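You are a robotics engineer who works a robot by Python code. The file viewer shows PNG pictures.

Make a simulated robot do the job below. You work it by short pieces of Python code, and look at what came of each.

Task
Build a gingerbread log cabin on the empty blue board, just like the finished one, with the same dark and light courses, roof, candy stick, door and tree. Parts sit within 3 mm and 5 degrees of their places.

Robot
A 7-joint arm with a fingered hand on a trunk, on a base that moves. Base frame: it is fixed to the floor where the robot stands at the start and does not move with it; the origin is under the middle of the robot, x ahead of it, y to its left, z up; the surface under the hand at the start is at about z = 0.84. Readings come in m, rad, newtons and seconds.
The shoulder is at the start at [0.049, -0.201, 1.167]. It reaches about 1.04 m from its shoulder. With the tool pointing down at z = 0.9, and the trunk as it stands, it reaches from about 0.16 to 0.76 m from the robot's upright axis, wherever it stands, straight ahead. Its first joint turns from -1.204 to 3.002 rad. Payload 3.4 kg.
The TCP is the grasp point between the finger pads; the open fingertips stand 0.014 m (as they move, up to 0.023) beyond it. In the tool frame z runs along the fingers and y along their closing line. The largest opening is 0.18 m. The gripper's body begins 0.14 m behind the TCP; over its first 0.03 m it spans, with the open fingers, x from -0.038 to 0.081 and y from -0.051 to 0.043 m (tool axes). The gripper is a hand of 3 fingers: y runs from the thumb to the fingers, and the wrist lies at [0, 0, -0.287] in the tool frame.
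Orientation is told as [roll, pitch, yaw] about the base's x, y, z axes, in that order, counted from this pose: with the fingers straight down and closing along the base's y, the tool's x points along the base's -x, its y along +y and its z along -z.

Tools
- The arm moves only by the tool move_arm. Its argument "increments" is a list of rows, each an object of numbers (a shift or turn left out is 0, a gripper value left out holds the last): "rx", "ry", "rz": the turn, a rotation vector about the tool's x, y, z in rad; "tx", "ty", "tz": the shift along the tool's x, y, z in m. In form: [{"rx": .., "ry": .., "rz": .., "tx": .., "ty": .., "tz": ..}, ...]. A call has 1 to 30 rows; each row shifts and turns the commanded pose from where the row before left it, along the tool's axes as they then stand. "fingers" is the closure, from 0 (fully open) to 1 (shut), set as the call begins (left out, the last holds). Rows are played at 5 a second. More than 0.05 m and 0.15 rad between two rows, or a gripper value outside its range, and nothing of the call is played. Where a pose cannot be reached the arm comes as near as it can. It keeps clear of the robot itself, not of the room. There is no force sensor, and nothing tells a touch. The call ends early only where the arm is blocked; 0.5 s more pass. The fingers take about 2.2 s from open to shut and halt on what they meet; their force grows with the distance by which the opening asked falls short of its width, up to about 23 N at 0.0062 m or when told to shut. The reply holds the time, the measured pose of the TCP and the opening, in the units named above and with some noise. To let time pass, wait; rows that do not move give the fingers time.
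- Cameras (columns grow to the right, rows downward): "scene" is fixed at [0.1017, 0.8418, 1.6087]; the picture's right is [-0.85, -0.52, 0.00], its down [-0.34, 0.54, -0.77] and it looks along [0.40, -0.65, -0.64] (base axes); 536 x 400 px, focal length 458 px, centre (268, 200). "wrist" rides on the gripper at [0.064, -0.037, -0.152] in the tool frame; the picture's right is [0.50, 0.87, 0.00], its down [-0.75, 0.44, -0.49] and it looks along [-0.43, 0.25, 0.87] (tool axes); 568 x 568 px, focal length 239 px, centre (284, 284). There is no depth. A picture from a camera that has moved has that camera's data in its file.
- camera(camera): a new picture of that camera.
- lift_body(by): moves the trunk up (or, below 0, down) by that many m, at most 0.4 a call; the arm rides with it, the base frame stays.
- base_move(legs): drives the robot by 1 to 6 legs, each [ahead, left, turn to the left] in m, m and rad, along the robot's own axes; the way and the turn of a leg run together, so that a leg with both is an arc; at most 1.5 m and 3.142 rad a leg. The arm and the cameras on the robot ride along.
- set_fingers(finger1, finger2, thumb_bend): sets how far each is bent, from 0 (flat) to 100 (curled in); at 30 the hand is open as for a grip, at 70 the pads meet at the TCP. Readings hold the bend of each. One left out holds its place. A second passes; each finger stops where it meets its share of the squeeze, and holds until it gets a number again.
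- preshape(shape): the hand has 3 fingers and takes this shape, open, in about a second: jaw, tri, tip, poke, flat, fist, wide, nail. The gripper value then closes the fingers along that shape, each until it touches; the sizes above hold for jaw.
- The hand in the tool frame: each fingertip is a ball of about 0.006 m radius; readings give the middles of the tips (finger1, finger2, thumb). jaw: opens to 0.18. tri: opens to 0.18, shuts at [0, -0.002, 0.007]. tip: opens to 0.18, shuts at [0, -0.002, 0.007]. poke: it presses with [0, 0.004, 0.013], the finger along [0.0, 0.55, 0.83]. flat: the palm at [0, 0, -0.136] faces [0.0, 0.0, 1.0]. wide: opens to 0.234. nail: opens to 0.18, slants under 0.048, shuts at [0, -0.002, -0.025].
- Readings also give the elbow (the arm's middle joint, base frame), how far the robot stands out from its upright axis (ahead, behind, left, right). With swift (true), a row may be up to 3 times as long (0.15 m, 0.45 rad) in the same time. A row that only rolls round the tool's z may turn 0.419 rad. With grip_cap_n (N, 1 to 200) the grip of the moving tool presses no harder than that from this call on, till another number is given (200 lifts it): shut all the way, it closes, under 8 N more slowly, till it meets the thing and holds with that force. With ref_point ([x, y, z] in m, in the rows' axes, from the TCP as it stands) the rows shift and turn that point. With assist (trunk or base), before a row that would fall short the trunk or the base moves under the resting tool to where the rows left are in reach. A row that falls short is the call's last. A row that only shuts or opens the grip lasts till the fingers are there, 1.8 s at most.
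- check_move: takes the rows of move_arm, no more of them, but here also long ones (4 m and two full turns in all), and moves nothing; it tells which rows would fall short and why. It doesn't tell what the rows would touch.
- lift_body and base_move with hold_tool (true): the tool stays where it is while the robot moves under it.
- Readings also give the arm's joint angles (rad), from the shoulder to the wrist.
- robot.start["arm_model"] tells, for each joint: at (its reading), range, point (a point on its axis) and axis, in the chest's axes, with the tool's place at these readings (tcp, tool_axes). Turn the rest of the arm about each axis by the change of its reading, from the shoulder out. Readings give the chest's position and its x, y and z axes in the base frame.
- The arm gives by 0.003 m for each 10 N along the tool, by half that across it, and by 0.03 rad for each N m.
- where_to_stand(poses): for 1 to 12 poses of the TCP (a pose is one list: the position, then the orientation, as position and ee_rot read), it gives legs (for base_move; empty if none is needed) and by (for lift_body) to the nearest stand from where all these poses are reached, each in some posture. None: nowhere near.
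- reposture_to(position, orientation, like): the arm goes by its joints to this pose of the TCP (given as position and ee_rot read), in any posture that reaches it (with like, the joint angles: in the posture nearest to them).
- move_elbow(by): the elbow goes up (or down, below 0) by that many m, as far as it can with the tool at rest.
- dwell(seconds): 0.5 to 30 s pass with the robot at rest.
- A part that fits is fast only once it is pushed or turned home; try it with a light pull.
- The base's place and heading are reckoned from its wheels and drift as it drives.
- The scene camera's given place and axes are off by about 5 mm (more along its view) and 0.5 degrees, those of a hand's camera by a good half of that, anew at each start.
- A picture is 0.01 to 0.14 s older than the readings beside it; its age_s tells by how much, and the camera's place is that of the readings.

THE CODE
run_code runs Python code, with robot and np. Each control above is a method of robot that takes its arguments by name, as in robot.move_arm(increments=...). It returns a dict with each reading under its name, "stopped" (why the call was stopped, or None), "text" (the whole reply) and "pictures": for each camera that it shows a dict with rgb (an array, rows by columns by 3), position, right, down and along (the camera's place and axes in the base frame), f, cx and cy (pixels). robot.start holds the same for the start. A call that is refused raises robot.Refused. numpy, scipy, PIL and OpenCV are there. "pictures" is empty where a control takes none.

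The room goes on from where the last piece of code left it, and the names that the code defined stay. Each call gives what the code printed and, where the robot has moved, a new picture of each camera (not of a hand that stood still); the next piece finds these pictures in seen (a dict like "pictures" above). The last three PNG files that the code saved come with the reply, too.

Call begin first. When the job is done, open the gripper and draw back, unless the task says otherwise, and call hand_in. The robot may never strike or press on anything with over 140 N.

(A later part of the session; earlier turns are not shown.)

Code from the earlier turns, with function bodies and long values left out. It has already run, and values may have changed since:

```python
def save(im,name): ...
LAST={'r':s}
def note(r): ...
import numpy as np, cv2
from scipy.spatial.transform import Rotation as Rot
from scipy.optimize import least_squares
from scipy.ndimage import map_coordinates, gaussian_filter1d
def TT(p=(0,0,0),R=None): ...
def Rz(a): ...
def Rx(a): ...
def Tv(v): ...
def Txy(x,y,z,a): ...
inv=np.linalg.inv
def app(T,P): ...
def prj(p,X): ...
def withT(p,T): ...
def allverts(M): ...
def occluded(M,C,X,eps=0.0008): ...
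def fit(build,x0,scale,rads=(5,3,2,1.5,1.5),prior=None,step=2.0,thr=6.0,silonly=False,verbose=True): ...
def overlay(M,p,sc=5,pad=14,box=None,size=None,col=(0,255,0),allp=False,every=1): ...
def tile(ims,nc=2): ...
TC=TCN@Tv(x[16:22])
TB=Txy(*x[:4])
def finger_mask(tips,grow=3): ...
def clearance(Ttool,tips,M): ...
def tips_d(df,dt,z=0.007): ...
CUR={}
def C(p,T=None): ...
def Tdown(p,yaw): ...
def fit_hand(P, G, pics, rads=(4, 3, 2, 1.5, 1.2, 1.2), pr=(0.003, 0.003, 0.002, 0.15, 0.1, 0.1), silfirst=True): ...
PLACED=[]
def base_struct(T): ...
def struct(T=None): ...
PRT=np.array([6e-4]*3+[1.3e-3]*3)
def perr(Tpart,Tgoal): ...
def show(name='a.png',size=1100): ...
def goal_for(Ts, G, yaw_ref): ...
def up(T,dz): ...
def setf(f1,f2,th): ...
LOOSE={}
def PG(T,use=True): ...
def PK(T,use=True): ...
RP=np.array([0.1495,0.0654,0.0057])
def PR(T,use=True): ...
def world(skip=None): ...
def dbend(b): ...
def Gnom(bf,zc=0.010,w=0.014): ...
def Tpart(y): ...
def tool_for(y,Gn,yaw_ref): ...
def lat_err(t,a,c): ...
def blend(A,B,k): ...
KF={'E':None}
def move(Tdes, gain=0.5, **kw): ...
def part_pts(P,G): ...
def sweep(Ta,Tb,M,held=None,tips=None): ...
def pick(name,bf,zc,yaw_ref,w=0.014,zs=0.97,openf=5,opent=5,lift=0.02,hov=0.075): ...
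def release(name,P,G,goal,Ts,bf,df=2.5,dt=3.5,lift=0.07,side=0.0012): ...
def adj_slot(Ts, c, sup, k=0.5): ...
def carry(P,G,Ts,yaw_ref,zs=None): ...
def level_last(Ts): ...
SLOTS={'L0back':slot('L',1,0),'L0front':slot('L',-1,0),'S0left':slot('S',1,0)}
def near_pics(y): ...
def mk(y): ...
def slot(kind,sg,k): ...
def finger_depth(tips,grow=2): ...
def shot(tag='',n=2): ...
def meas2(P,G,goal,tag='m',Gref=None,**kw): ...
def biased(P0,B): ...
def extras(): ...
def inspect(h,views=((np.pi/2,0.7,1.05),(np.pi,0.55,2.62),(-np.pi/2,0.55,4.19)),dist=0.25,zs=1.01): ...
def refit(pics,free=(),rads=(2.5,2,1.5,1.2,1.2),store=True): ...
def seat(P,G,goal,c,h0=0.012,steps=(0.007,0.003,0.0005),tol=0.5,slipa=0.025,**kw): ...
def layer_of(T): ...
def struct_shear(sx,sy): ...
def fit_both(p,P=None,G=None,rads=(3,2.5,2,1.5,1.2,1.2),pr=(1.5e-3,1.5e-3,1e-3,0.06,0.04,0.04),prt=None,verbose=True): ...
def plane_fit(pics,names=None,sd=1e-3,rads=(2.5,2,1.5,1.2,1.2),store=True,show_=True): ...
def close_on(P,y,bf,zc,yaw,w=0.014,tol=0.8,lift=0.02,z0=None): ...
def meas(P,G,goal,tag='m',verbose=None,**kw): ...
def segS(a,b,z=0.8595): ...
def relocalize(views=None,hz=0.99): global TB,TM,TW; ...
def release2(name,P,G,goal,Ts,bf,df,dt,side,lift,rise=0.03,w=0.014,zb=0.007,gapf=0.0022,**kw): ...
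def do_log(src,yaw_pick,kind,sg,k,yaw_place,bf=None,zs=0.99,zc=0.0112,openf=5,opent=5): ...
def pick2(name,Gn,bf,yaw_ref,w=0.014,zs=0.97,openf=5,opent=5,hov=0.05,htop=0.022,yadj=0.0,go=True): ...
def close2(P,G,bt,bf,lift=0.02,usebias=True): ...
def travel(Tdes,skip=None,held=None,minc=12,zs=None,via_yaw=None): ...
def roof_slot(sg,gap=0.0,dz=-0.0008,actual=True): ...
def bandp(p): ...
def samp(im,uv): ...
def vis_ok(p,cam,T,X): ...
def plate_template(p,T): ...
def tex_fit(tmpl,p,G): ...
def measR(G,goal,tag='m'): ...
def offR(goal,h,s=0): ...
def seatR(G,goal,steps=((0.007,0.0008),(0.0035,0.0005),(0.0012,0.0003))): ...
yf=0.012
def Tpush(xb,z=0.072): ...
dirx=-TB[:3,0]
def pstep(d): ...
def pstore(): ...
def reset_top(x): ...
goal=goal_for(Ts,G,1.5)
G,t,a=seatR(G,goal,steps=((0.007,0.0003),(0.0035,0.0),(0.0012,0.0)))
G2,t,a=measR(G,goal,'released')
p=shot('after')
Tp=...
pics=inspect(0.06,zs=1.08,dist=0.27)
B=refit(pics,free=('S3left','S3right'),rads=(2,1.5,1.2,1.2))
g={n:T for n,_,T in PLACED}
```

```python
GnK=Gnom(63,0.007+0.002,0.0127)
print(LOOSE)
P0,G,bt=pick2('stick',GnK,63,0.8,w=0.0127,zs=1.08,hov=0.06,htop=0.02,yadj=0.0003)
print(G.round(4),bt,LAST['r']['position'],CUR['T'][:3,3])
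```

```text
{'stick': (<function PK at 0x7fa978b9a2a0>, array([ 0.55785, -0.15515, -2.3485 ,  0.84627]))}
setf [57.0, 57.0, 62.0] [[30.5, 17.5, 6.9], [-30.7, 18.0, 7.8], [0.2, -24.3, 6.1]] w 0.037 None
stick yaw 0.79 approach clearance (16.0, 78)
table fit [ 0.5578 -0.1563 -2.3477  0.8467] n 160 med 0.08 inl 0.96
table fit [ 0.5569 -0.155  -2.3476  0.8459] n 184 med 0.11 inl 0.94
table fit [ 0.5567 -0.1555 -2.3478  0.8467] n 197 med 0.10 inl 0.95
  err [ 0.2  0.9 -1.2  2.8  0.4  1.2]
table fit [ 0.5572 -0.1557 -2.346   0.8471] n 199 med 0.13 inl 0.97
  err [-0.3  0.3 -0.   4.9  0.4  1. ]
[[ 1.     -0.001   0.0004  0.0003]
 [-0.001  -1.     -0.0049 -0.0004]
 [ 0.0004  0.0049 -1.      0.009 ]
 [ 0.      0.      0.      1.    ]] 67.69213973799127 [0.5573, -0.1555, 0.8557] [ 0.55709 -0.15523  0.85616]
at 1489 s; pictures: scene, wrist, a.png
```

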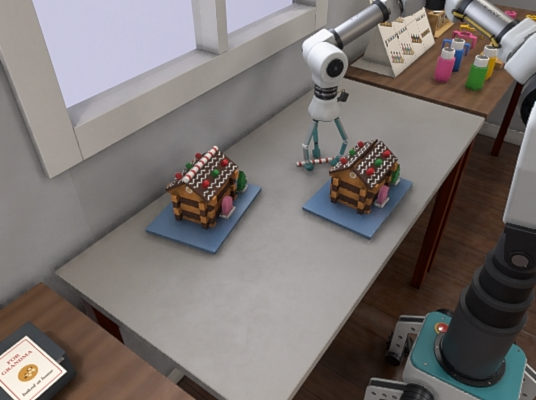

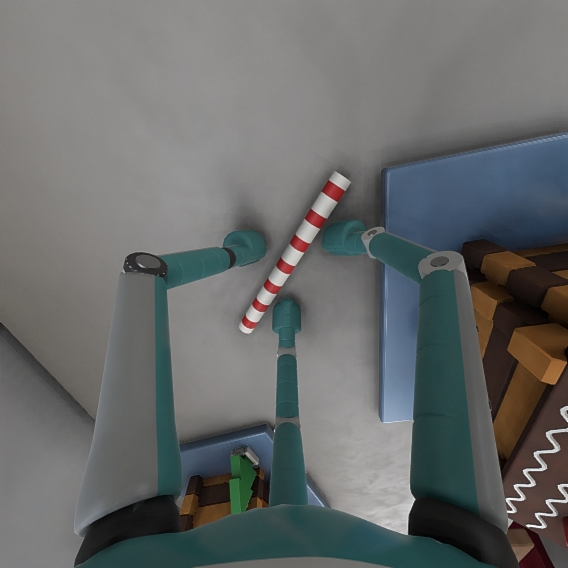

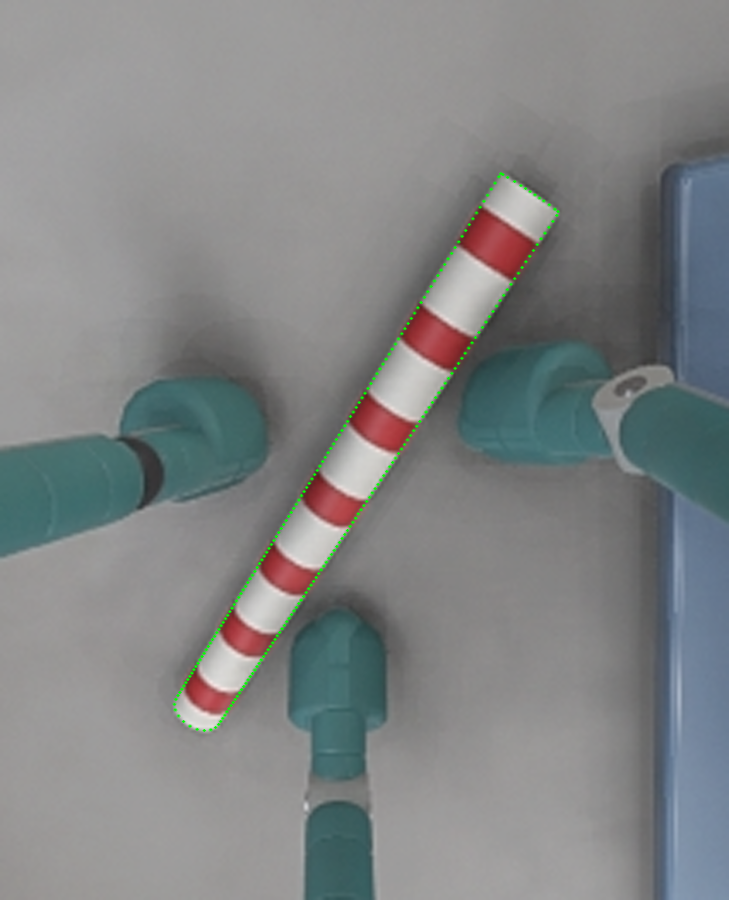

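```python
move(up(CUR['T'],-0.0008),gain=1.0,step=0.002)
PRK=(1.5e-3,2e-3,1.2e-3,1e-4,0.04,0.04)
G[:3,:3]=Rx(np.pi)
setf(62,62,65); setf(63,63,66); setf(63,63,71)
p=shot('g'); G,info=fit_hand(PK,G,[p],rads=(3,2.5,2,1.5,1.2,1.2),pr=PRK)
move(up(CUR['T'],0.008),step=0.004); del LOOSE['stick']
for k in range(2):
    p=shot('l'); G,info=fit_hand(PK,G,[p],rads=(4,3,2.5,2,1.5,1.2,1.2),pr=PRK); print(LAST['r']['bend'],LAST['r']['fingertips'])
    if k==0: note(robot.dwell(seconds=4))
save(overlay(PK(G),withT(CUR['p'],TC),size=900,pad=40),'a.png')
```

```text
setf [62.0, 61.0, 65.0] [[20.5, 12.0, 6.8], [-24.0, 13.9, 7.1], [0.1, -17.6, 7.3]] w 0.0222 None
setf [63.0, 63.0, 66.0] [[19.8, 11.3, 6.5], [-19.5, 10.3, 7.4], [-0.4, -14.3, 7.4]] w 0.0177 None
setf [63.0, 63.0, 69.0] [[18.7, 12.4, 7.2], [-19.0, 11.8, 6.9], [0.0, -8.9, 7.3]] w 0.0137 None
in hand mm [-0.27  1.29  8.51] deg [0.   0.06 0.12] n 209 med 0.12 inl 0.95 sd [ 0.15  0.2   0.79  0.1  13.43  3.64]
in hand mm [-0.31  0.96  7.96] deg [-0.   -0.09  0.42] n 214 med 0.12 inl 0.97 sd [ 0.15  0.2   0.78  0.1  13.01  3.41]
[63.0, 63.0, 69.0] [[0.0187, 0.0124, 0.0072], [-0.019, 0.0118, 0.0069], [0.0, -0.0089, 0.0073]]
in hand mm [-0.3   0.89  7.65] deg [-0.   -0.33  0.47] n 215 med 0.10 inl 0.96 sd [ 0.15  0.2   0.77  0.1  12.86  3.37]
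[63.0, 63.0, 69.0] [[0.0187, 0.0124, 0.0072], [-0.019, 0.0118, 0.0069], [0.0, -0.0089, 0.0073]]
at 1499 s; pictures: scene, wrist, a.png
```

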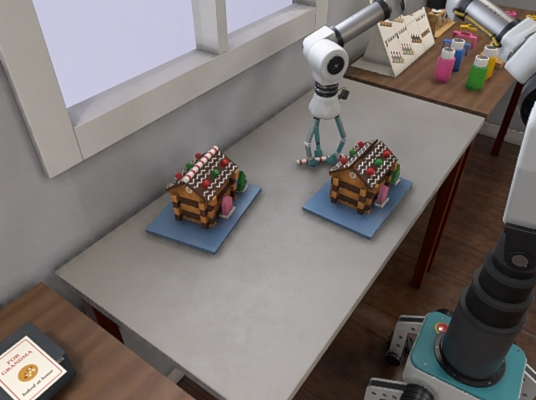

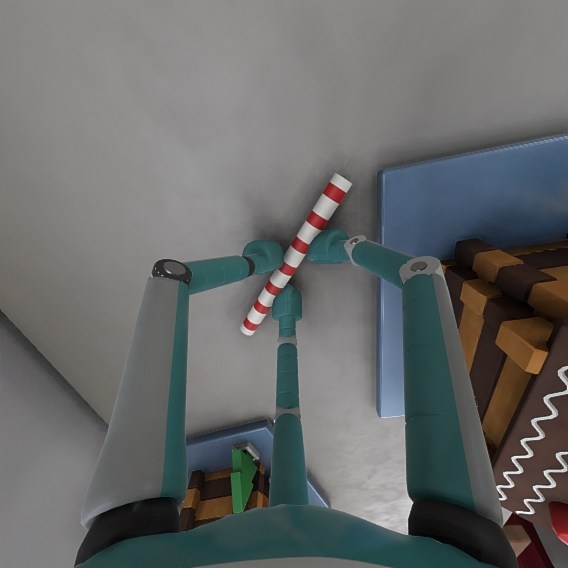

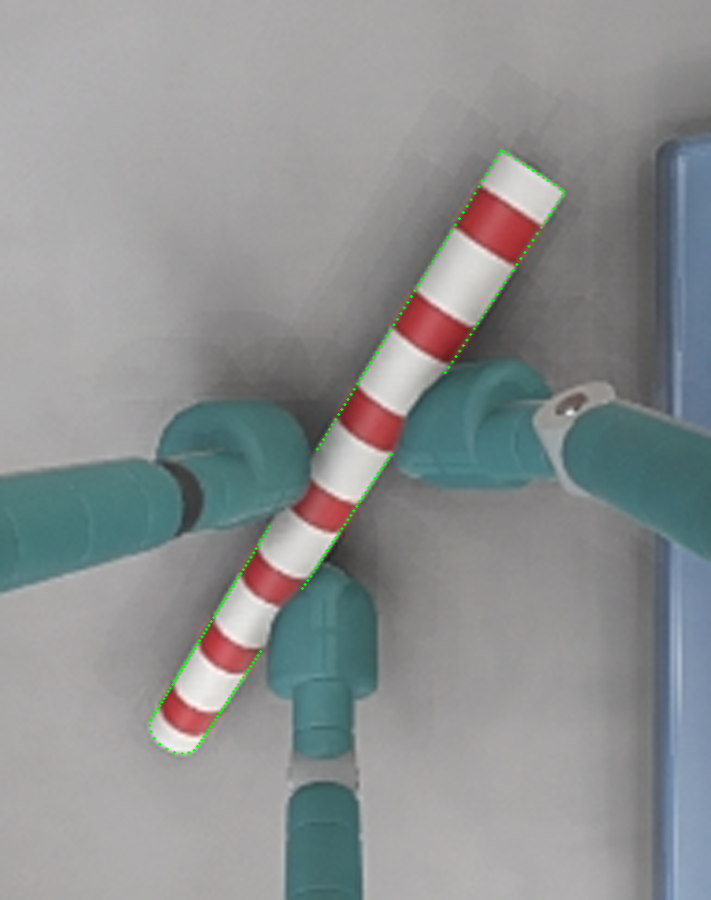

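```python
G[2,3]=0.008
TsK=TT([-0.00075,0,0.1306],Rz(np.pi/2)); SLOTS['candy']=TT([0,0,0.1313],Rz(np.pi/2))
goal=goal_for(TsK,G,1.5); H=part_pts(PK,G)
print('finger clearance closed',clearance(goal@inv(G),LAST['r']['fingertips'],world()),'open',clearance(goal@inv(G),tips_d(dbend(59),dbend(65)),world()))
def measK(G,goal,tag='m'):
    p=shot(tag); T,G=fit_both(p,PK,G,rads=(2,1.5,1.2,1.0,1.0),pr=(0.7e-3,0.7e-3,0.3e-3,1e-4,0.01,0.02))
    ge=TB@TT(np.r_[CUR['shear'],0])@inv(TB)@goal; t,a=perr(T@G,ge)
    print(tag,'mm',t.round(1),'deg',a.round(1),'| hand',(G[:3,3]*1000).round(1),np.degrees(Rot.from_matrix(Rx(np.pi).T@G[:3,:3]).as_euler('xyz')).round(1),'|',CUR['q'])
    return G,t,a
travel(up(goal,0.04)@inv(G),held=H,zs=1.05,minc=10)
G,t,a=measK(G,goal)
move(up(goal,0.012)@inv(G),step=0.008,gain=0.8); G,t,a=measK(G,goal); show()
```

```text
finger clearance closed (np.float64(0.1), 64, 1, 39) open (np.float64(2.5), 64, 1, 39)
m mm [-0.3 -0.3 41.9] deg [-0.5  0.1  0.3] | hand [-0.3  0.6  7.9] [-0.  -0.4  0.6] | corr [-0.5  0.3 -0.4] lean [ 0.1 -0.2] s0.95 h0.92
m mm [-0.   1.6 11.4] deg [-0.   0.  -0.2] | hand [-0.3  0.6  7.9] [-0.  -0.5  0.6] | corr [-0.6  0.  -0.2] lean [-0.  -0.1] s0.96 h0.93
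at 1505 s; pictures: scene, wrist, a.png
```

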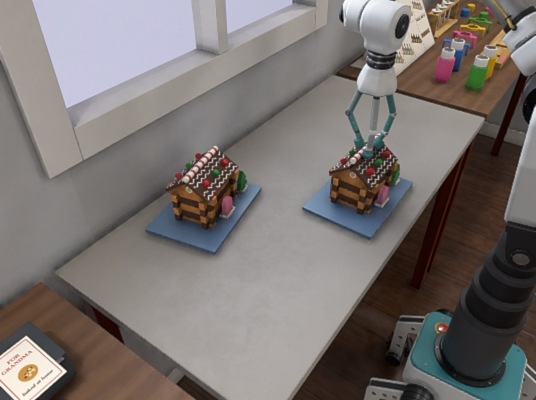

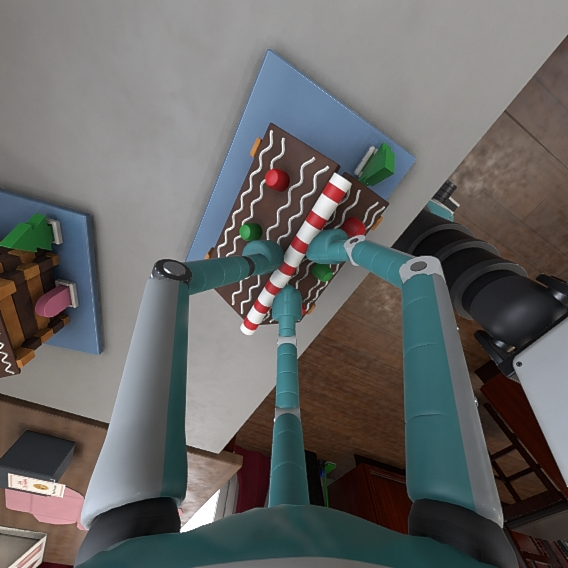

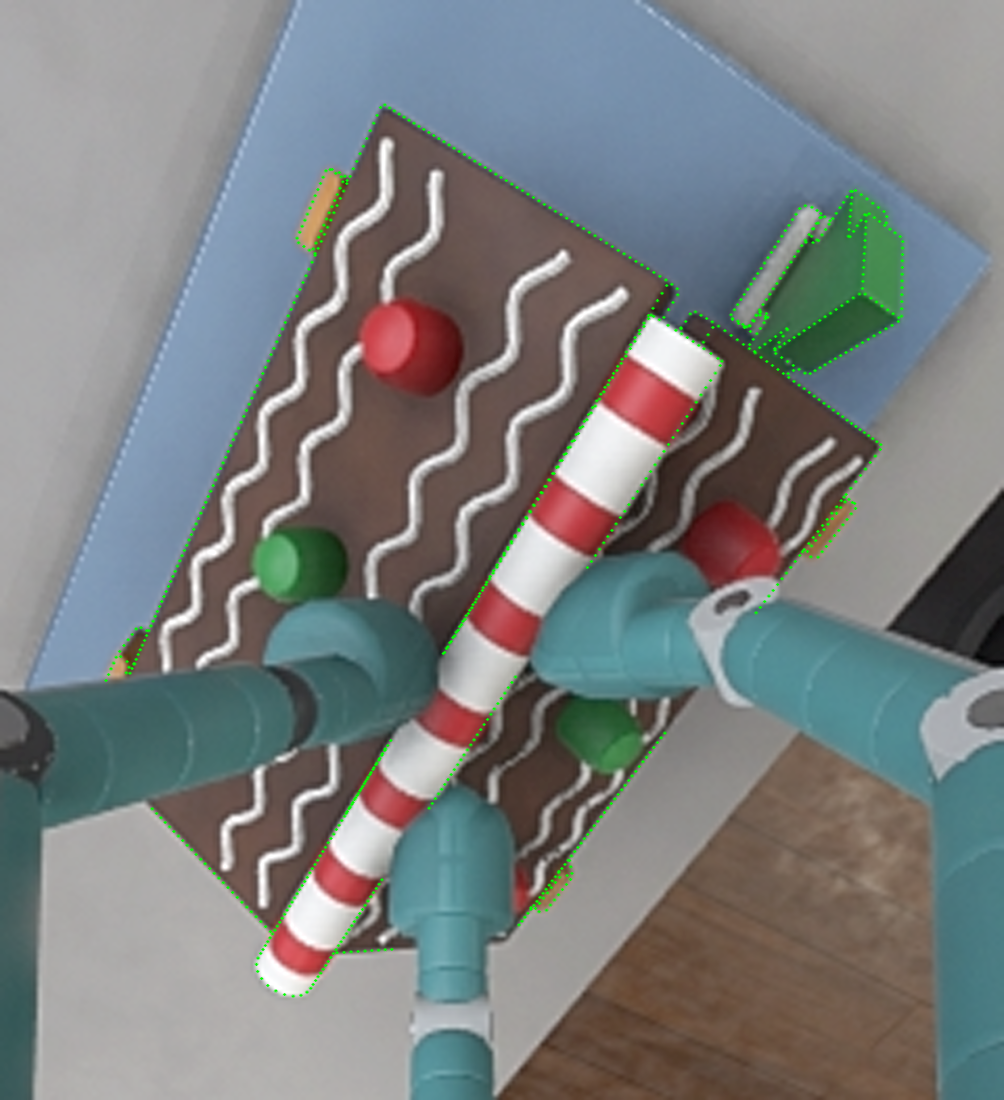

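```python
for hh in(0.007,0.004,0.0014):
    move(up(goal,hh)@inv(G),step=0.003,gain=0.6); G,t,a=measK(G,goal,'down')
for it in range(2):
    if max(abs(t[0]),abs(t[1]))>0.8 or t[2]>2.0:
        move(up(goal,0.0014)@inv(G),step=0.003,gain=0.7); G,t,a=measK(G,goal,'down')
show()
```

```text
down mm [-0.  -0.6  7.8] deg [ 0.1 -0.1 -0.1] | hand [-0.3  0.5  7.8] [-0.  -0.6  0.7] | corr [-0.2 -0.3 -0.7] lean [ 0.1 -0. ] s0.95 h0.95
down mm [-0.5  0.1  4. ] deg [ 0.  -0.   0.3] | hand [-0.3  0.6  7.7] [-0.  -0.6  0.6] | corr [-0.3 -0.4 -0.4] lean [-0.1 -0.2] s0.95 h0.96
down mm [-0.4  0.5  2.5] deg [ 0.  -0.5  0.1] | hand [-0.3  0.   7.7] [ 0.  -1.1  0.5] | corr [-0.4  0.5  0.5] lean [ 0.1 -0. ] s0.94 h0.94
down mm [-0.4  0.4  2.1] deg [ 0.1 -0.5  0.1] | hand [-0.2  0.5  7.7] [-0.  -1.5  0.9] | corr [-0.7 -0.2  0. ] lean [-0.2 -0. ] s0.95 h0.98
down mm [-0.4  0.4  2.3] deg [ 0.1 -0.2 -0. ] | hand [-0.2  0.4  7.7] [-0.  -1.9  0.8] | corr [-0.2  0.2 -0.1] lean [-0.1  0. ] s0.94 h0.96
at 1513 s; pictures: scene, wrist, a.png
```

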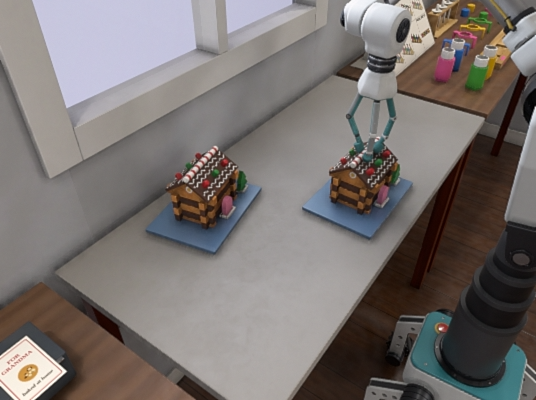

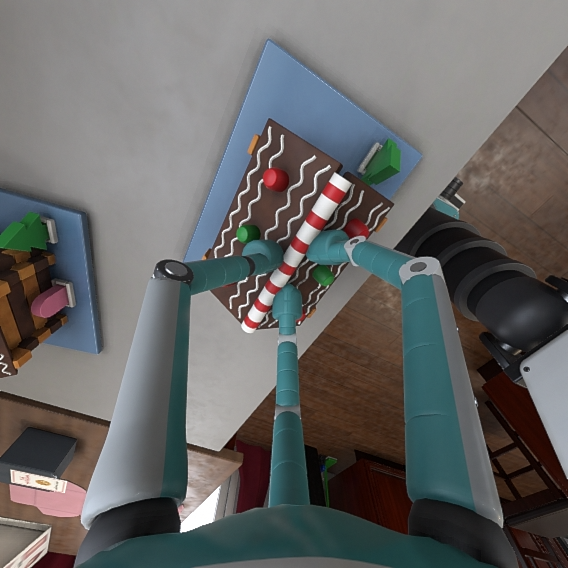

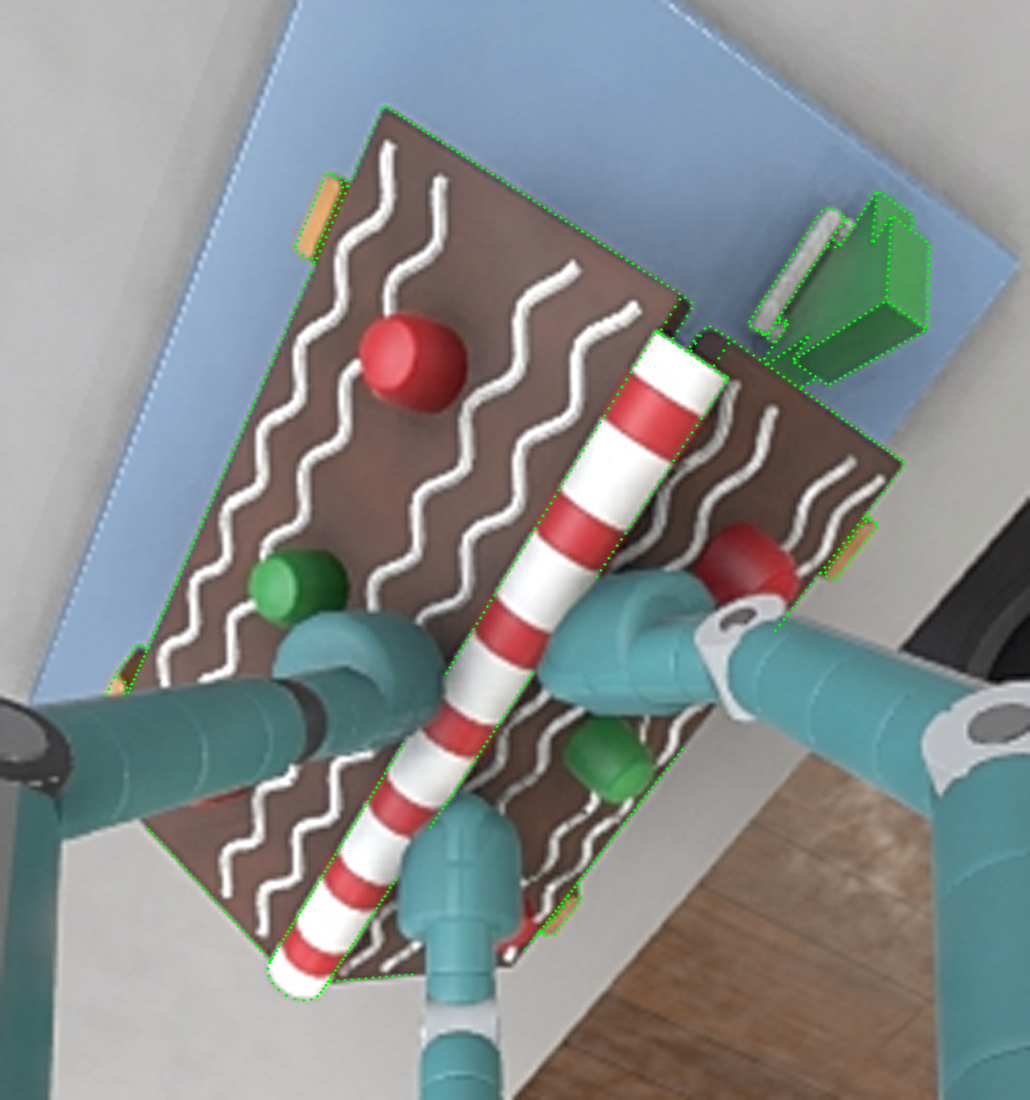

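```python
setf(60,60,65); p=shot('released')
T,G2=fit_both(p,PK,G,rads=(2.5,2,1.5,1.2,1.0),pr=(1e-3,1.5e-3,1.5e-3,1e-4,0.02,0.02)); print(perr(T@G2,goal),(G2[:3,3]*1e3).round(1),CUR['q'])
move(up(CUR['T'],0.018),step=0.004,gain=1.0); move(up(CUR['T'],0.04),step=0.015)
p=shot('after'); PLACED.append(('candy',PK,TsK.copy()))
T,_=fit_both(p,rads=(2,1.5,1.2,1.0,1.0)); print(CUR['q']); show()
```

```text
setf [62.0, 61.0, 65.0] [[21.0, 12.2, 7.2], [-23.9, 13.9, 8.4], [0.5, -18.0, 8.0]] w 0.0219 None
(array([-1.03299,  2.10096,  0.96305]), array([0.11354, 0.05145, 0.21724])) [-1.7 -1.5  6.3] corr [ 0.6 -0.4  0.4] lean [2.1 0.7] s0.84 h0.95
corr [-0.1 -0.1  0.5] lean [2.  0.5] s0.90
at 1519 s; pictures: scene, wrist, a.png
```

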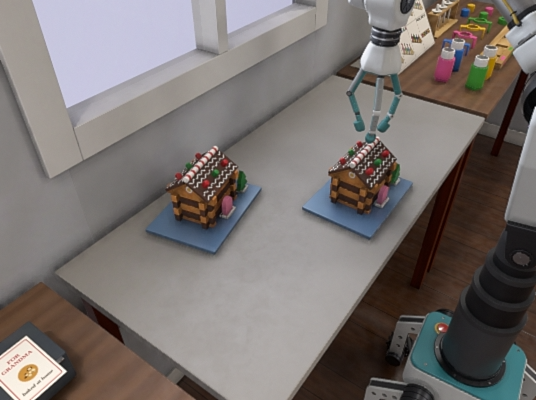

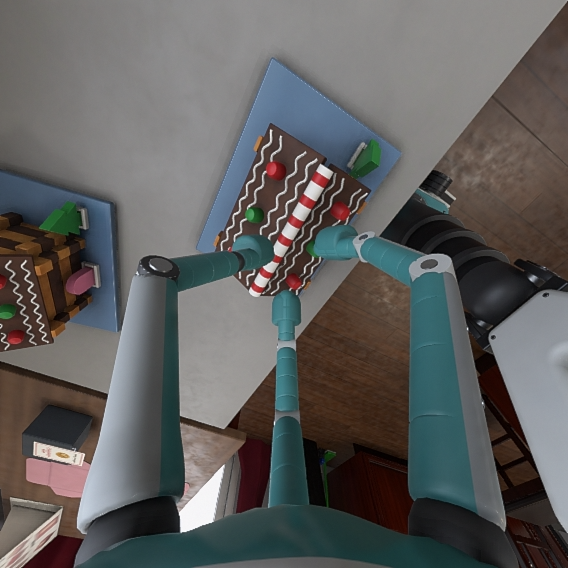

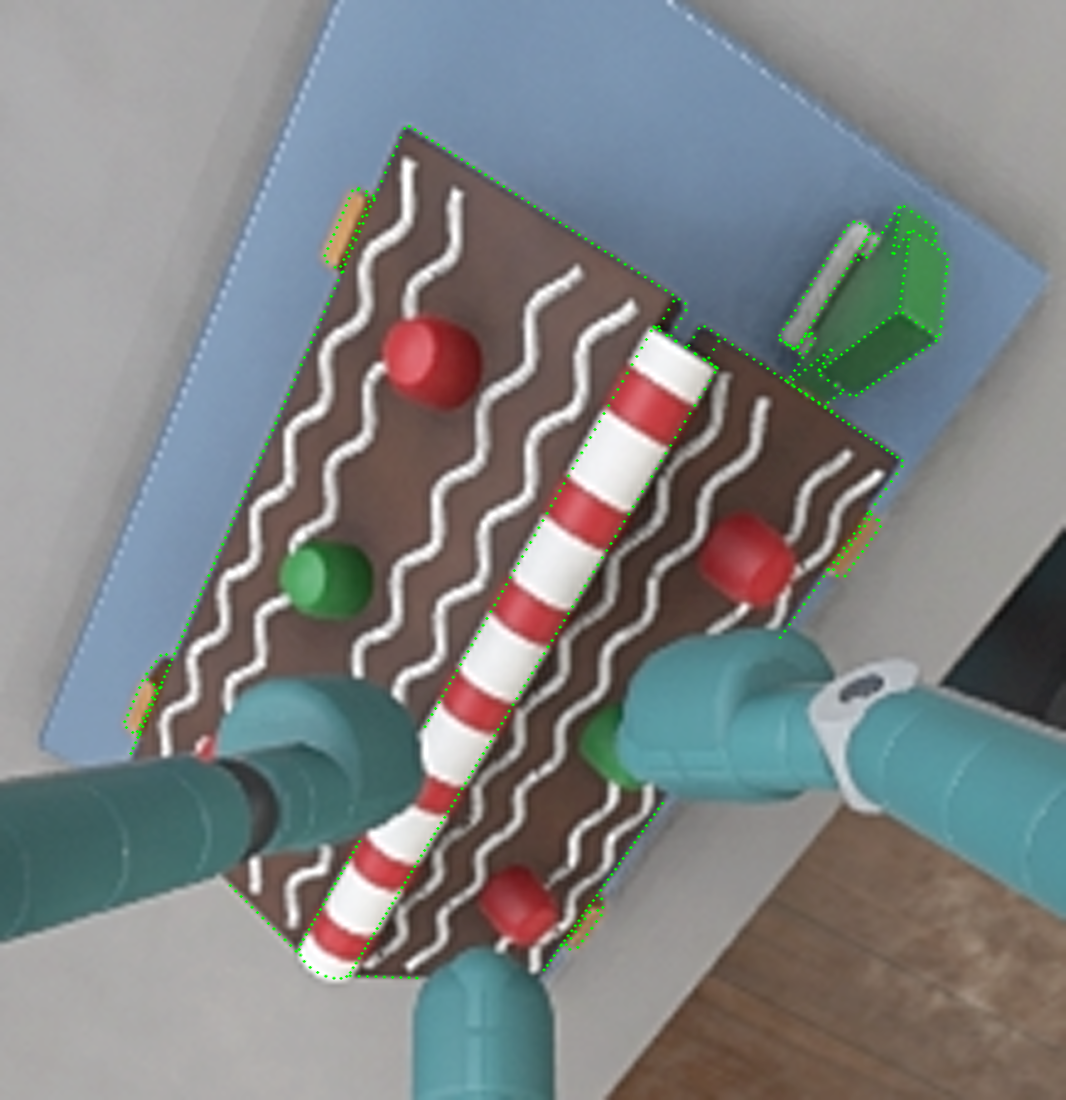

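```python
SAVE2=list(PLACED)
PLACED[:]=[(n,P_,T if n in('door','tree') else TT(np.array([0.002,0.0005,0])*np.clip((layer_of(T)-4.5)/3.5,0,1))@T) for n,P_,T in PLACED]
pics=inspect(0.06,zs=1.09,dist=0.27)
B=refit(pics,free=('S3left','S3right'),rads=(2.5,2,1.5,1.2,1.2)); save(tile([overlay(*b_,size=620,pad=20) for b_ in B]),'a.png')
g={n:T for n,_,T in PLACED}
for n in('Rfront','Rback','candy'): print(n,(g[n][:3,3]*1e3).round(1))
```

```text
grip 0.0 w 0.1799 [30.0, 30.0, 30.0] [[0.084, 0.0479, 0.0075], [-0.0828, 0.0488, 0.0087], [0.0001, -0.097, 0.0075]]
grip 0.75 w 0.044 [60.0, 60.0, 60.0] [[0.0256, 0.0139, 0.0068], [-0.0246, 0.0144, 0.0088], [0.0001, -0.0286, 0.0074]]
fit n=5261 med=0.21 inl=0.85
L0back    mm [-0.65  0.11 -0.3 ] deg [-0.    0.   -0.32]
L0front   mm [-0.62  1.22 -0.32] deg [-0.   -0.    0.32]
S0left    mm [-0.32 -0.36 -0.3 ] deg [-0.    0.   -0.05]
S0right   mm [-0.62  1.3  -0.29] deg [-0.   -0.   -1.33]
door      mm [-0.2  -1.64  0.83] deg [ 0.74 -0.64 -0.03]
tree      mm [ 0.78 -0.09  0.19] deg [-0.15 -0.28  0.02]
L1back    mm [ 0.2   0.17 -0.32] deg [-0.   -0.   -0.18]
L1front   mm [ 0.55  0.58 -0.33] deg [-0.   -0.   -0.29]
S1left    mm [ 0.64  0.38 -0.31] deg [ 0.    0.   -0.29]
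S1right   mm [-0.01  0.54 -0.32] deg [-0.    0.   -0.25]
L2back    mm [ 1.17 -0.28 -0.33] deg [-0.    0.   -0.01]
L2front   mm [ 0.68  0.23 -0.3 ] deg [-0. -0.  0.]
S2left    mm [-0.01  0.9  -0.29] deg [ 0.   -0.    0.05]
S2right   mm [ 0.64  1.34 -0.3 ] deg [-0.   -0.    0.33]
L3back    mm [ 0.91 -0.66 -0.3 ] deg [ 0.   -0.    0.42]
L3front   mm [-0.11 -0.62 -0.29] deg [-0.   -0.    0.52]
S3right   mm [ 1.7   0.64 -1.  ] deg [-0.17  0.1   0.66]
S3left    mm [ 0.67  0.88 -0.78] deg [0.23 0.22 0.25]
Rfront    mm [ 1.28 -1.45  0.2 ] deg [ 0.41 -0.34  0.3 ]
Rback     mm [ 0.37 -0.51  1.55] deg [-0.01  0.28  0.46]
candy     mm [ 1.41 -1.16 -0.21] deg [ 0.25 -0.11  0.47]
Rfront [-27.2   1.3 103.6]
Rback [ 29.6   0.4 103.6]
candy [  1.2   1.4 131.1]
at 1545 s; pictures: scene, wrist, a.png
```

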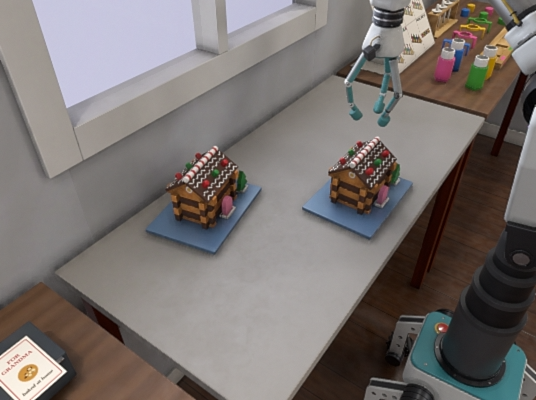

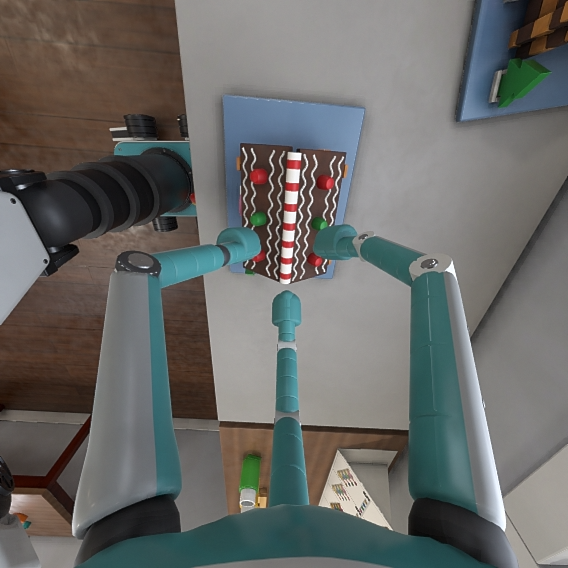

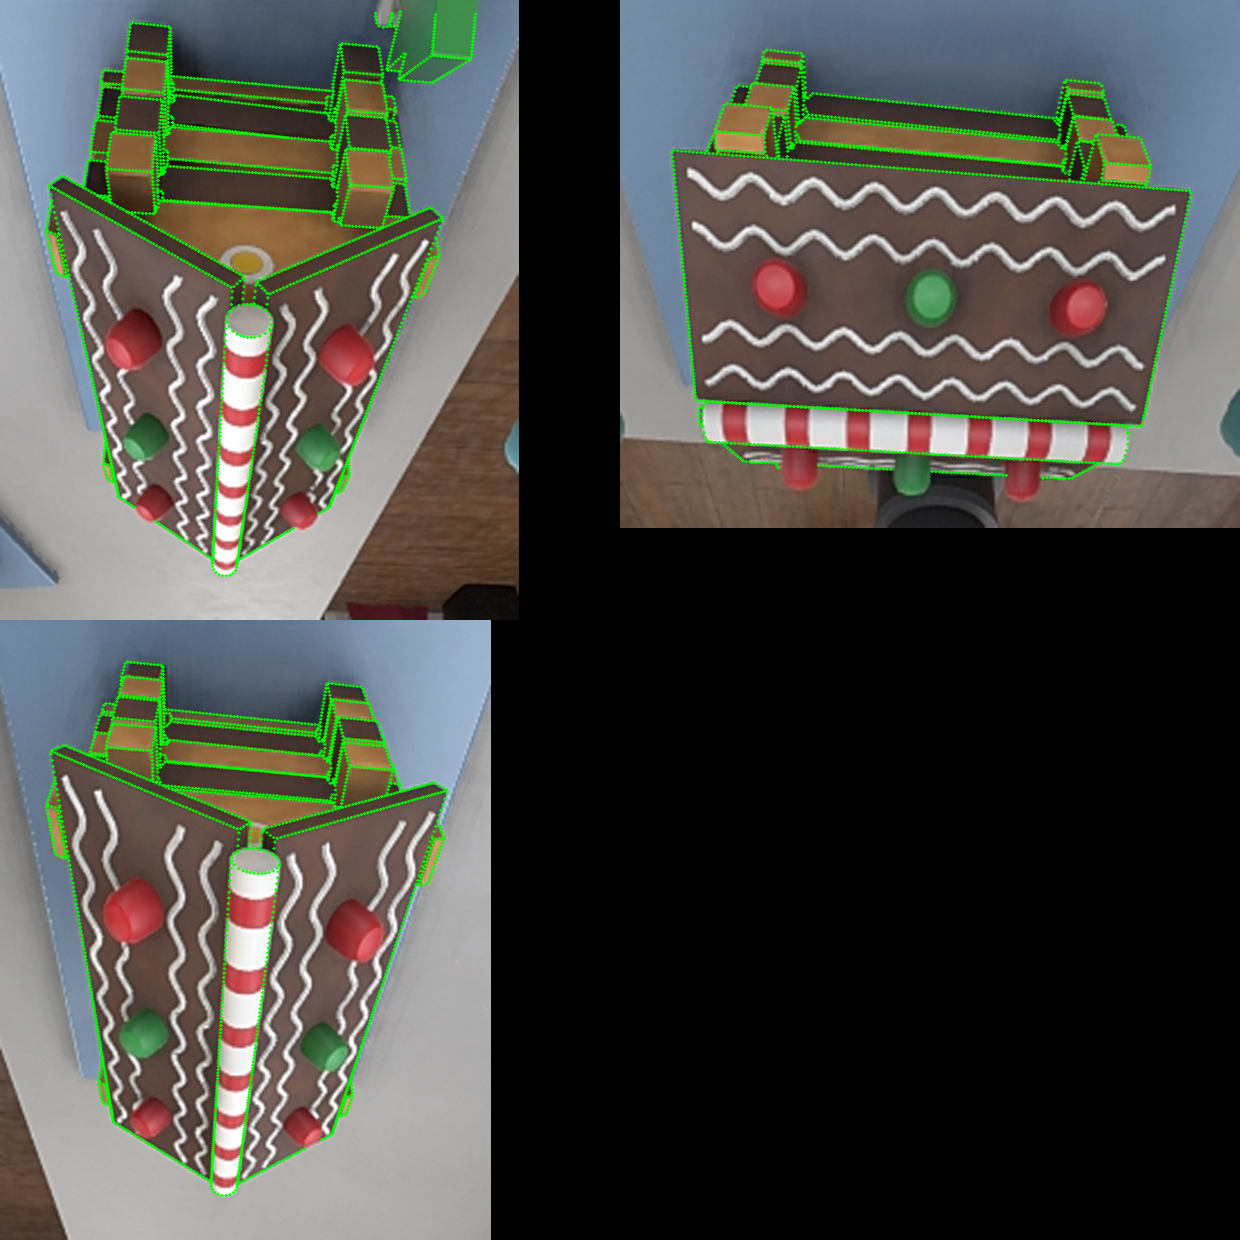

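```python
def group_fit(pics,groups,sd=1e-3,rads=(1.5,1.2,1.0,1.0),store=False):
    gi={n:j for j,gr in enumerate(groups) for n in gr}; m=len(groups); n=len(pics)
    S=base_struct(TB)+[pr for nm,P_,T in PLACED if nm not in gi for pr in P_(TB@T)]
    cs=[np.mean([T[:3,3] for nm,_,T in PLACED if nm in gr],0)*[1,1,0] for gr in groups]
    def D(v,j): return TT(cs[j])@Txy(v[3*j],v[3*j+1],0,v[3*j+2])@TT(-cs[j])
    def b(v):
        M=list(S)
        for nm,P_,T in PLACED:
            if nm in gi: M+=P_(TB@D(v,gi[nm])@T)
        return [(M,C(p,p['T0']@Tv(v[3*m+6*k:3*m+6*k+6]))) for k,p in enumerate(pics)]
    w=np.r_[np.tile([sd,sd,0.008],m),np.tile(PRT,n)]; scl=np.r_[np.tile([1e-3,1e-3,1e-2],m),np.tile([1e-3]*3+[4e-3]*3,n)]
    v,info=fit(b,np.zeros(3*m+6*n),scl,rads=rads,prior=lambda v:v/w,step=1.5,verbose=False)
    CUR['M']=b(v)[-1]
    if pics[-1] is CUR['p']: CUR['T']=pics[-1]['T0']@Tv(v[-6:])
    out={}
    for i,(nm,P_,T) in enumerate(PLACED):
        if nm in gi:
            T2=D(v,gi[nm])@T; out[nm]=((T2[:2,3]-SLOTS[nm][:2,3])*1000).round(1)
            if store: PLACED[i]=(nm,P_,T2)
    return out,info['inl']
setf(62,62,60); tp=np.array(LAST['r']['fingertips'])
def Tpush(xb,z=0.076): return TB@Tdown([xb+yf,-0.029,z+0.007],np.pi/2)
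Mo=[pr for n,P_,T in PLACED if n!='S3right' for pr in P_(TB@T)]
for xb in(0.084,0.080,0.076,0.072): print(xb,clearance(Tpush(xb),tp,PG(TB@g['S3right'])),clearance(Tpush(xb),tp,Mo))
travel(up(Tpush(0.100),0.07),zs=1.08,via_yaw=1.5)
GR=[['S3left','S3right','Rfront','Rback','candy']]
p=shot('n'); print(group_fit([p],GR))
print(sweep(CUR['T'],Tpush(0.100),world())); move(Tpush(0.100),step=0.015); p=shot('n'); print(group_fit([p],GR))
move(Tpush(0.085),step=0.005); p=shot('n'); print(group_fit([p],GR)); print((inv(TB)@CUR['T'])[:3,3]); show()
```

```text
setf [62.0, 62.0, 60.0] [[20.9, 11.9, 7.2], [-21.9, 11.7, 6.7], [0.1, -28.6, 7.4]] w 0.0312 None
0.084 (np.float64(2.3), 0, 0, 4) (np.float64(6.8), 24, 0, 4)
0.08 (np.float64(-1.7), 0, 0, 4) (np.float64(2.8), 24, 0, 4)
0.076 (np.float64(-5.7), 0, 0, 4) (np.float64(-1.1), 24, 0, 4)
0.072 (np.float64(-9.7), 0, 0, 4) (np.float64(-5.0), 24, 0, 4)
({'S3right': array([1.7, 0.4]), 'S3left': array([0.7, 0.6]), 'Rfront': array([1.1, 1. ]), 'Rback': array([1.4, 0.1]), 'candy': array([1.2, 1.1])}, 0.8412852969814996)
(18.3, 62)
({'S3right': array([1.9, 0.6]), 'S3left': array([0.6, 0.8]), 'Rfront': array([1.1, 1.2]), 'Rback': array([1.4, 0.3]), 'candy': array([1.2, 1.3])}, 0.7961432506887053)
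({'S3right': array([1.7, 0.8]), 'S3left': array([0.7, 1. ]), 'Rfront': array([1.1, 1.5]), 'Rback': array([1.3, 0.5]), 'candy': array([1.2, 1.6])}, 0.6872812135355892)
[ 0.09704 -0.0302   0.08293]
at 1557 s; pictures: scene, wrist, a.png
```

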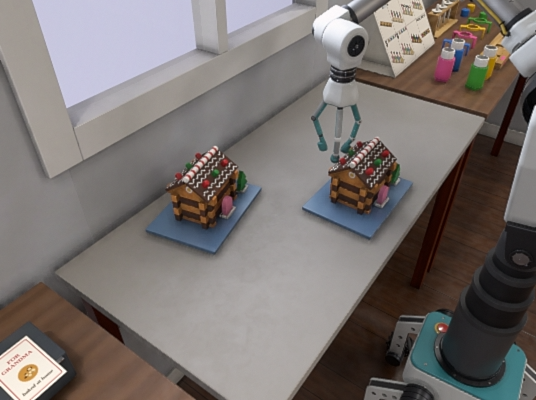

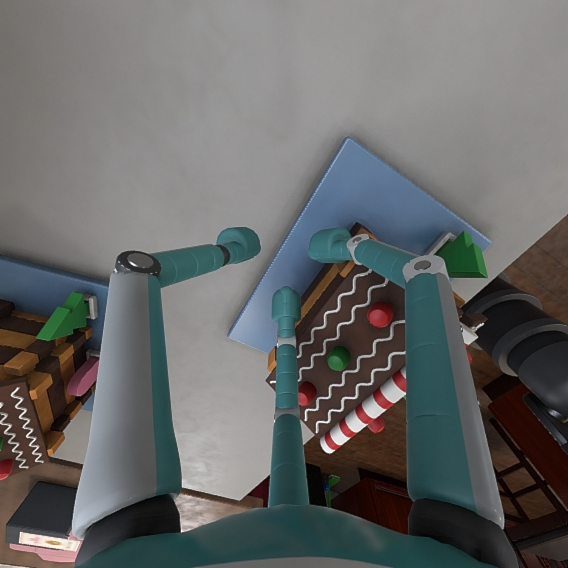

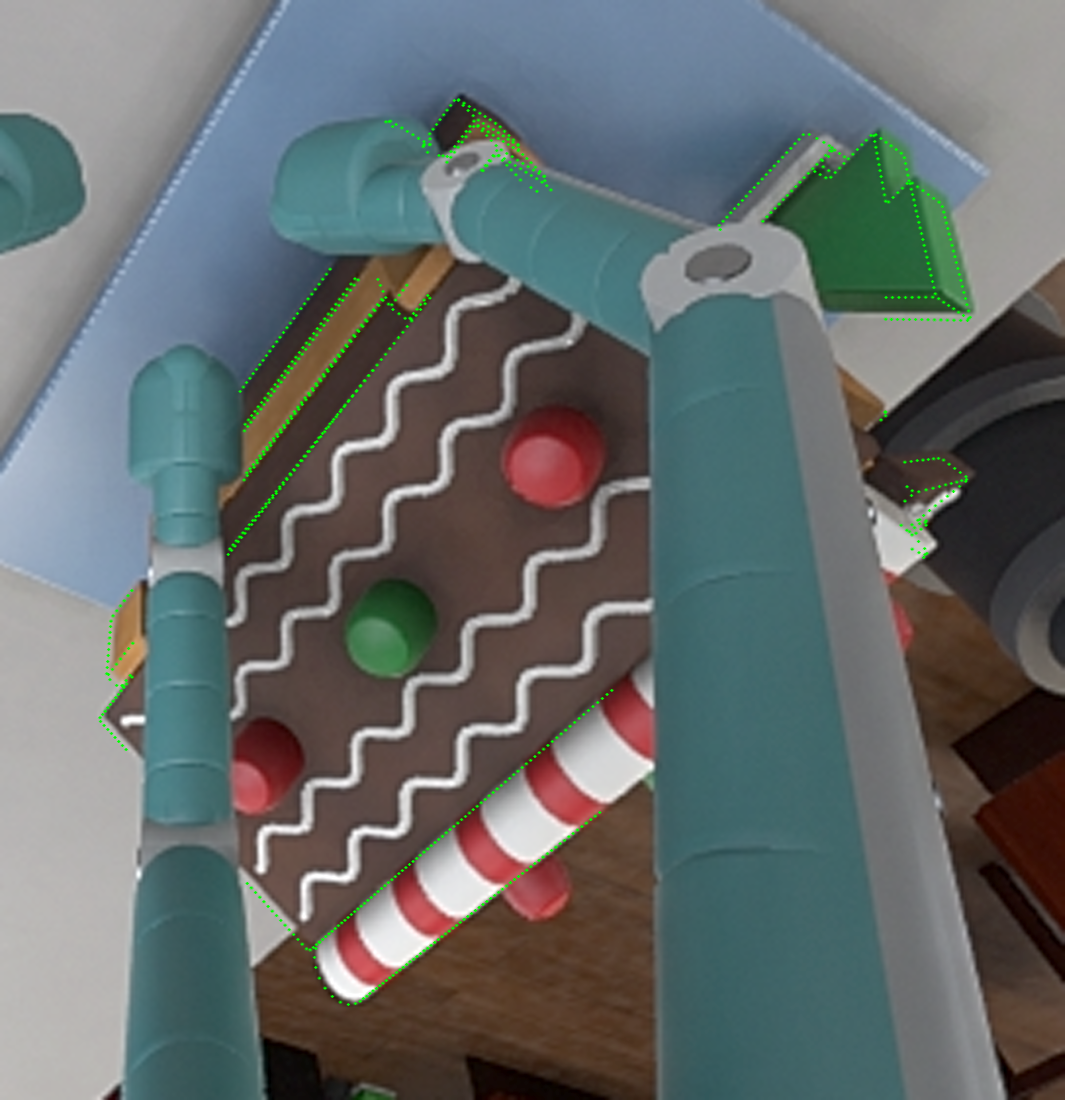

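```python
from scipy.ndimage import spline_filter
def band2(p):
    g=np.log(p['rgb'].astype(np.float32)+15); return [spline_filter(cv2.GaussianBlur(g[...,c],(0,0),1.0)-cv2.GaussianBlur(g[...,c],(0,0),4),3) for c in(0,2)]
def samp2(ims,uv): return np.concatenate([map_coordinates(im,[uv[:,1]-.5,uv[:,0]-.5],order=3,prefilter=False,mode='nearest') for im in ims])
def seen_ok(p,cam,Xw,M=None,grow=9):
    uv=prj(cam,Xw); ok=(uv>8).all(1)&(uv<560).all(1); uv=uv.clip(0,567); fm=finger_mask(p['read']['fingertips'],grow=grow)
    ok&=~fm[uv[:,1].astype(int),uv[:,0].astype(int)]
    if M is not None: ok[ok]=~occluded(M,cam['position'],Xw[ok])
    return ok
def track_init(p,moving):
    cam=C(p); g={n:T for n,_,T in PLACED}; ims=band2(p); M=struct()
    xs,ys=np.meshgrid(np.arange(-0.1,0.1,0.0008),np.arange(-0.135,0.135,0.0008)); X=np.c_[xs.ravel(),ys.ravel(),0*xs.ravel()]
    X=X[abs(np.maximum(abs(X[:,0])-0.0935,abs(X[:,1])-0.129))<0.003]; X=app(TB,X)
    ok=seen_ok(p,cam,X,M)
    for d_ in([.008,0,0],[-.008,0,0],[0,.008,0],[0,-.008,0]): ok&=~occluded(M,cam['position'],X+d_)
    XS=X[ok]; XM={}
    for nm in moving:
        if nm=='candy':
            xs,an=np.meshgrid(np.arange(-0.072,0.072,0.0007),np.arange(-1.0,1.01,0.2)); X=app(TB@g[nm],np.c_[xs.ravel(),0.0066*np.sin(an.ravel()),0.0066*np.cos(an.ravel())]); ok=seen_ok(p,cam,X)
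        else:
            xs,ys=np.meshgrid(np.arange(-0.070,0.0701,0.0008),np.arange(-0.027,0.0271,0.0008)); Xl=np.c_[xs.ravel(),ys.ravel(),0*xs.ravel()+RP[2]+0.0007]
            X=app(TB@g[nm],Xl); ok=vis_ok(p,cam,TB@g[nm],Xl)&seen_ok(p,cam,X,[pr for n_,P_,T in PLACED if n_!=nm for pr in P_(TB@T)])
        XM[nm]=X[ok]
    print('static',len(XS),{k:len(v) for k,v in XM.items()})
    return dict(XS=XS,vS=samp2(ims,prj(cam,XS)),XM=XM,vM={k:samp2(ims,prj(cam,X)) for k,X in XM.items()},v=np.zeros(3*len(XM)),g=g)
def track(tr,p):
    ims=band2(p); cam=C(p); names=list(tr['XM']); oS=seen_ok(p,cam,tr['XS']); oM={k:seen_ok(p,cam,X) for k,X in tr['XM'].items()}
    def D(v,j): c=tr['g'][names[j]][:3,3]; return TB@TT(c)@Txy(v[6+3*j],v[7+3*j],0,v[8+3*j])@TT(-c)@inv(TB)
    def res(v):
        c=C(p,p['T0']@Tv(v[:6])); out=[samp2(ims,prj(c,tr['XS'][oS]))-tr['vS'][np.tile(oS,2)]]
        for j,k in enumerate(names): out.append(0.4*(samp2(ims,prj(c,app(D(v,j),tr['XM'][k][oM[k]])))-tr['vM'][k][np.tile(oM[k],2)]))
        return np.concatenate(out+[0.1*v[:6]/np.array(PRT)])
    r=least_squares(res,np.r_[np.zeros(6),tr['v']],x_scale=[1e-3]*3+[4e-3]*3+[1e-3,1e-3,1e-2]*len(names),loss='soft_l1',f_scale=0.1)
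    tr['v']=r.x[6:]; tr['T']=p['T0']@Tv(r.x[:6]); return {k:r.x[6+3*j:9+3*j]*1000 for j,k in enumerate(names)},r.fun.std()
def tstep(tr,dirw,d):
    note(robot.move_arm(increments=[dict(zip(('tx','ty','tz'),CUR['T'][:3,:3].T@dirw*d))])); KF['E']=None
    p=shot('n'); o,rms=track(tr,p); print('tool',((inv(TB)@tr['T'])[:3,3]*1e3).round(1),{k:v.round(2).tolist() for k,v in o.items()},'rms %.3f'%rms); return o
tr=track_init(CUR['p'],['Rback'])
for k in range(11):
    o=tstep(tr,dirx,0.001); dr=o['Rback'][0]+0.055*o['Rback'][2]
    if dr<-0.3 or np.abs(o['Rback'][:2]).max()>0.35: break
print(dr)
```

```text
static 4550 {'Rback': 6508}
tool [ 95.1 -30.2  84. ] {'Rback': [0.06, -0.2, 0.64]} rms 0.010
tool [ 94.3 -30.   84. ] {'Rback': [0.03, -0.07, -0.17]} rms 0.011
tool [ 93.5 -29.9  84. ] {'Rback': [0.04, -0.07, 0.27]} rms 0.011
tool [ 92.6 -29.8  84.1] {'Rback': [-0.05, -0.05, 0.78]} rms 0.012
tool [ 91.3 -29.5  83.9] {'Rback': [0.1, -0.02, 0.24]} rms 0.012
tool [ 90.4 -29.4  83.9] {'Rback': [0.06, -0.02, 0.16]} rms 0.012
tool [ 89.6 -29.3  83.8] {'Rback': [0.16, 0.01, 0.53]} rms 0.012
tool [ 89.2 -30.1  83.9] {'Rback': [0.01, -0.11, 0.88]} rms 0.012
tool [ 87.8 -29.9  83.5] {'Rback': [0.03, -0.16, -0.37]} rms 0.013
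tool [ 87.  -29.7  83.7] {'Rback': [-0.37, -0.07, -5.88]} rms 0.013
-0.6943107493156138
at 1568 s; pictures: scene, wrist
```

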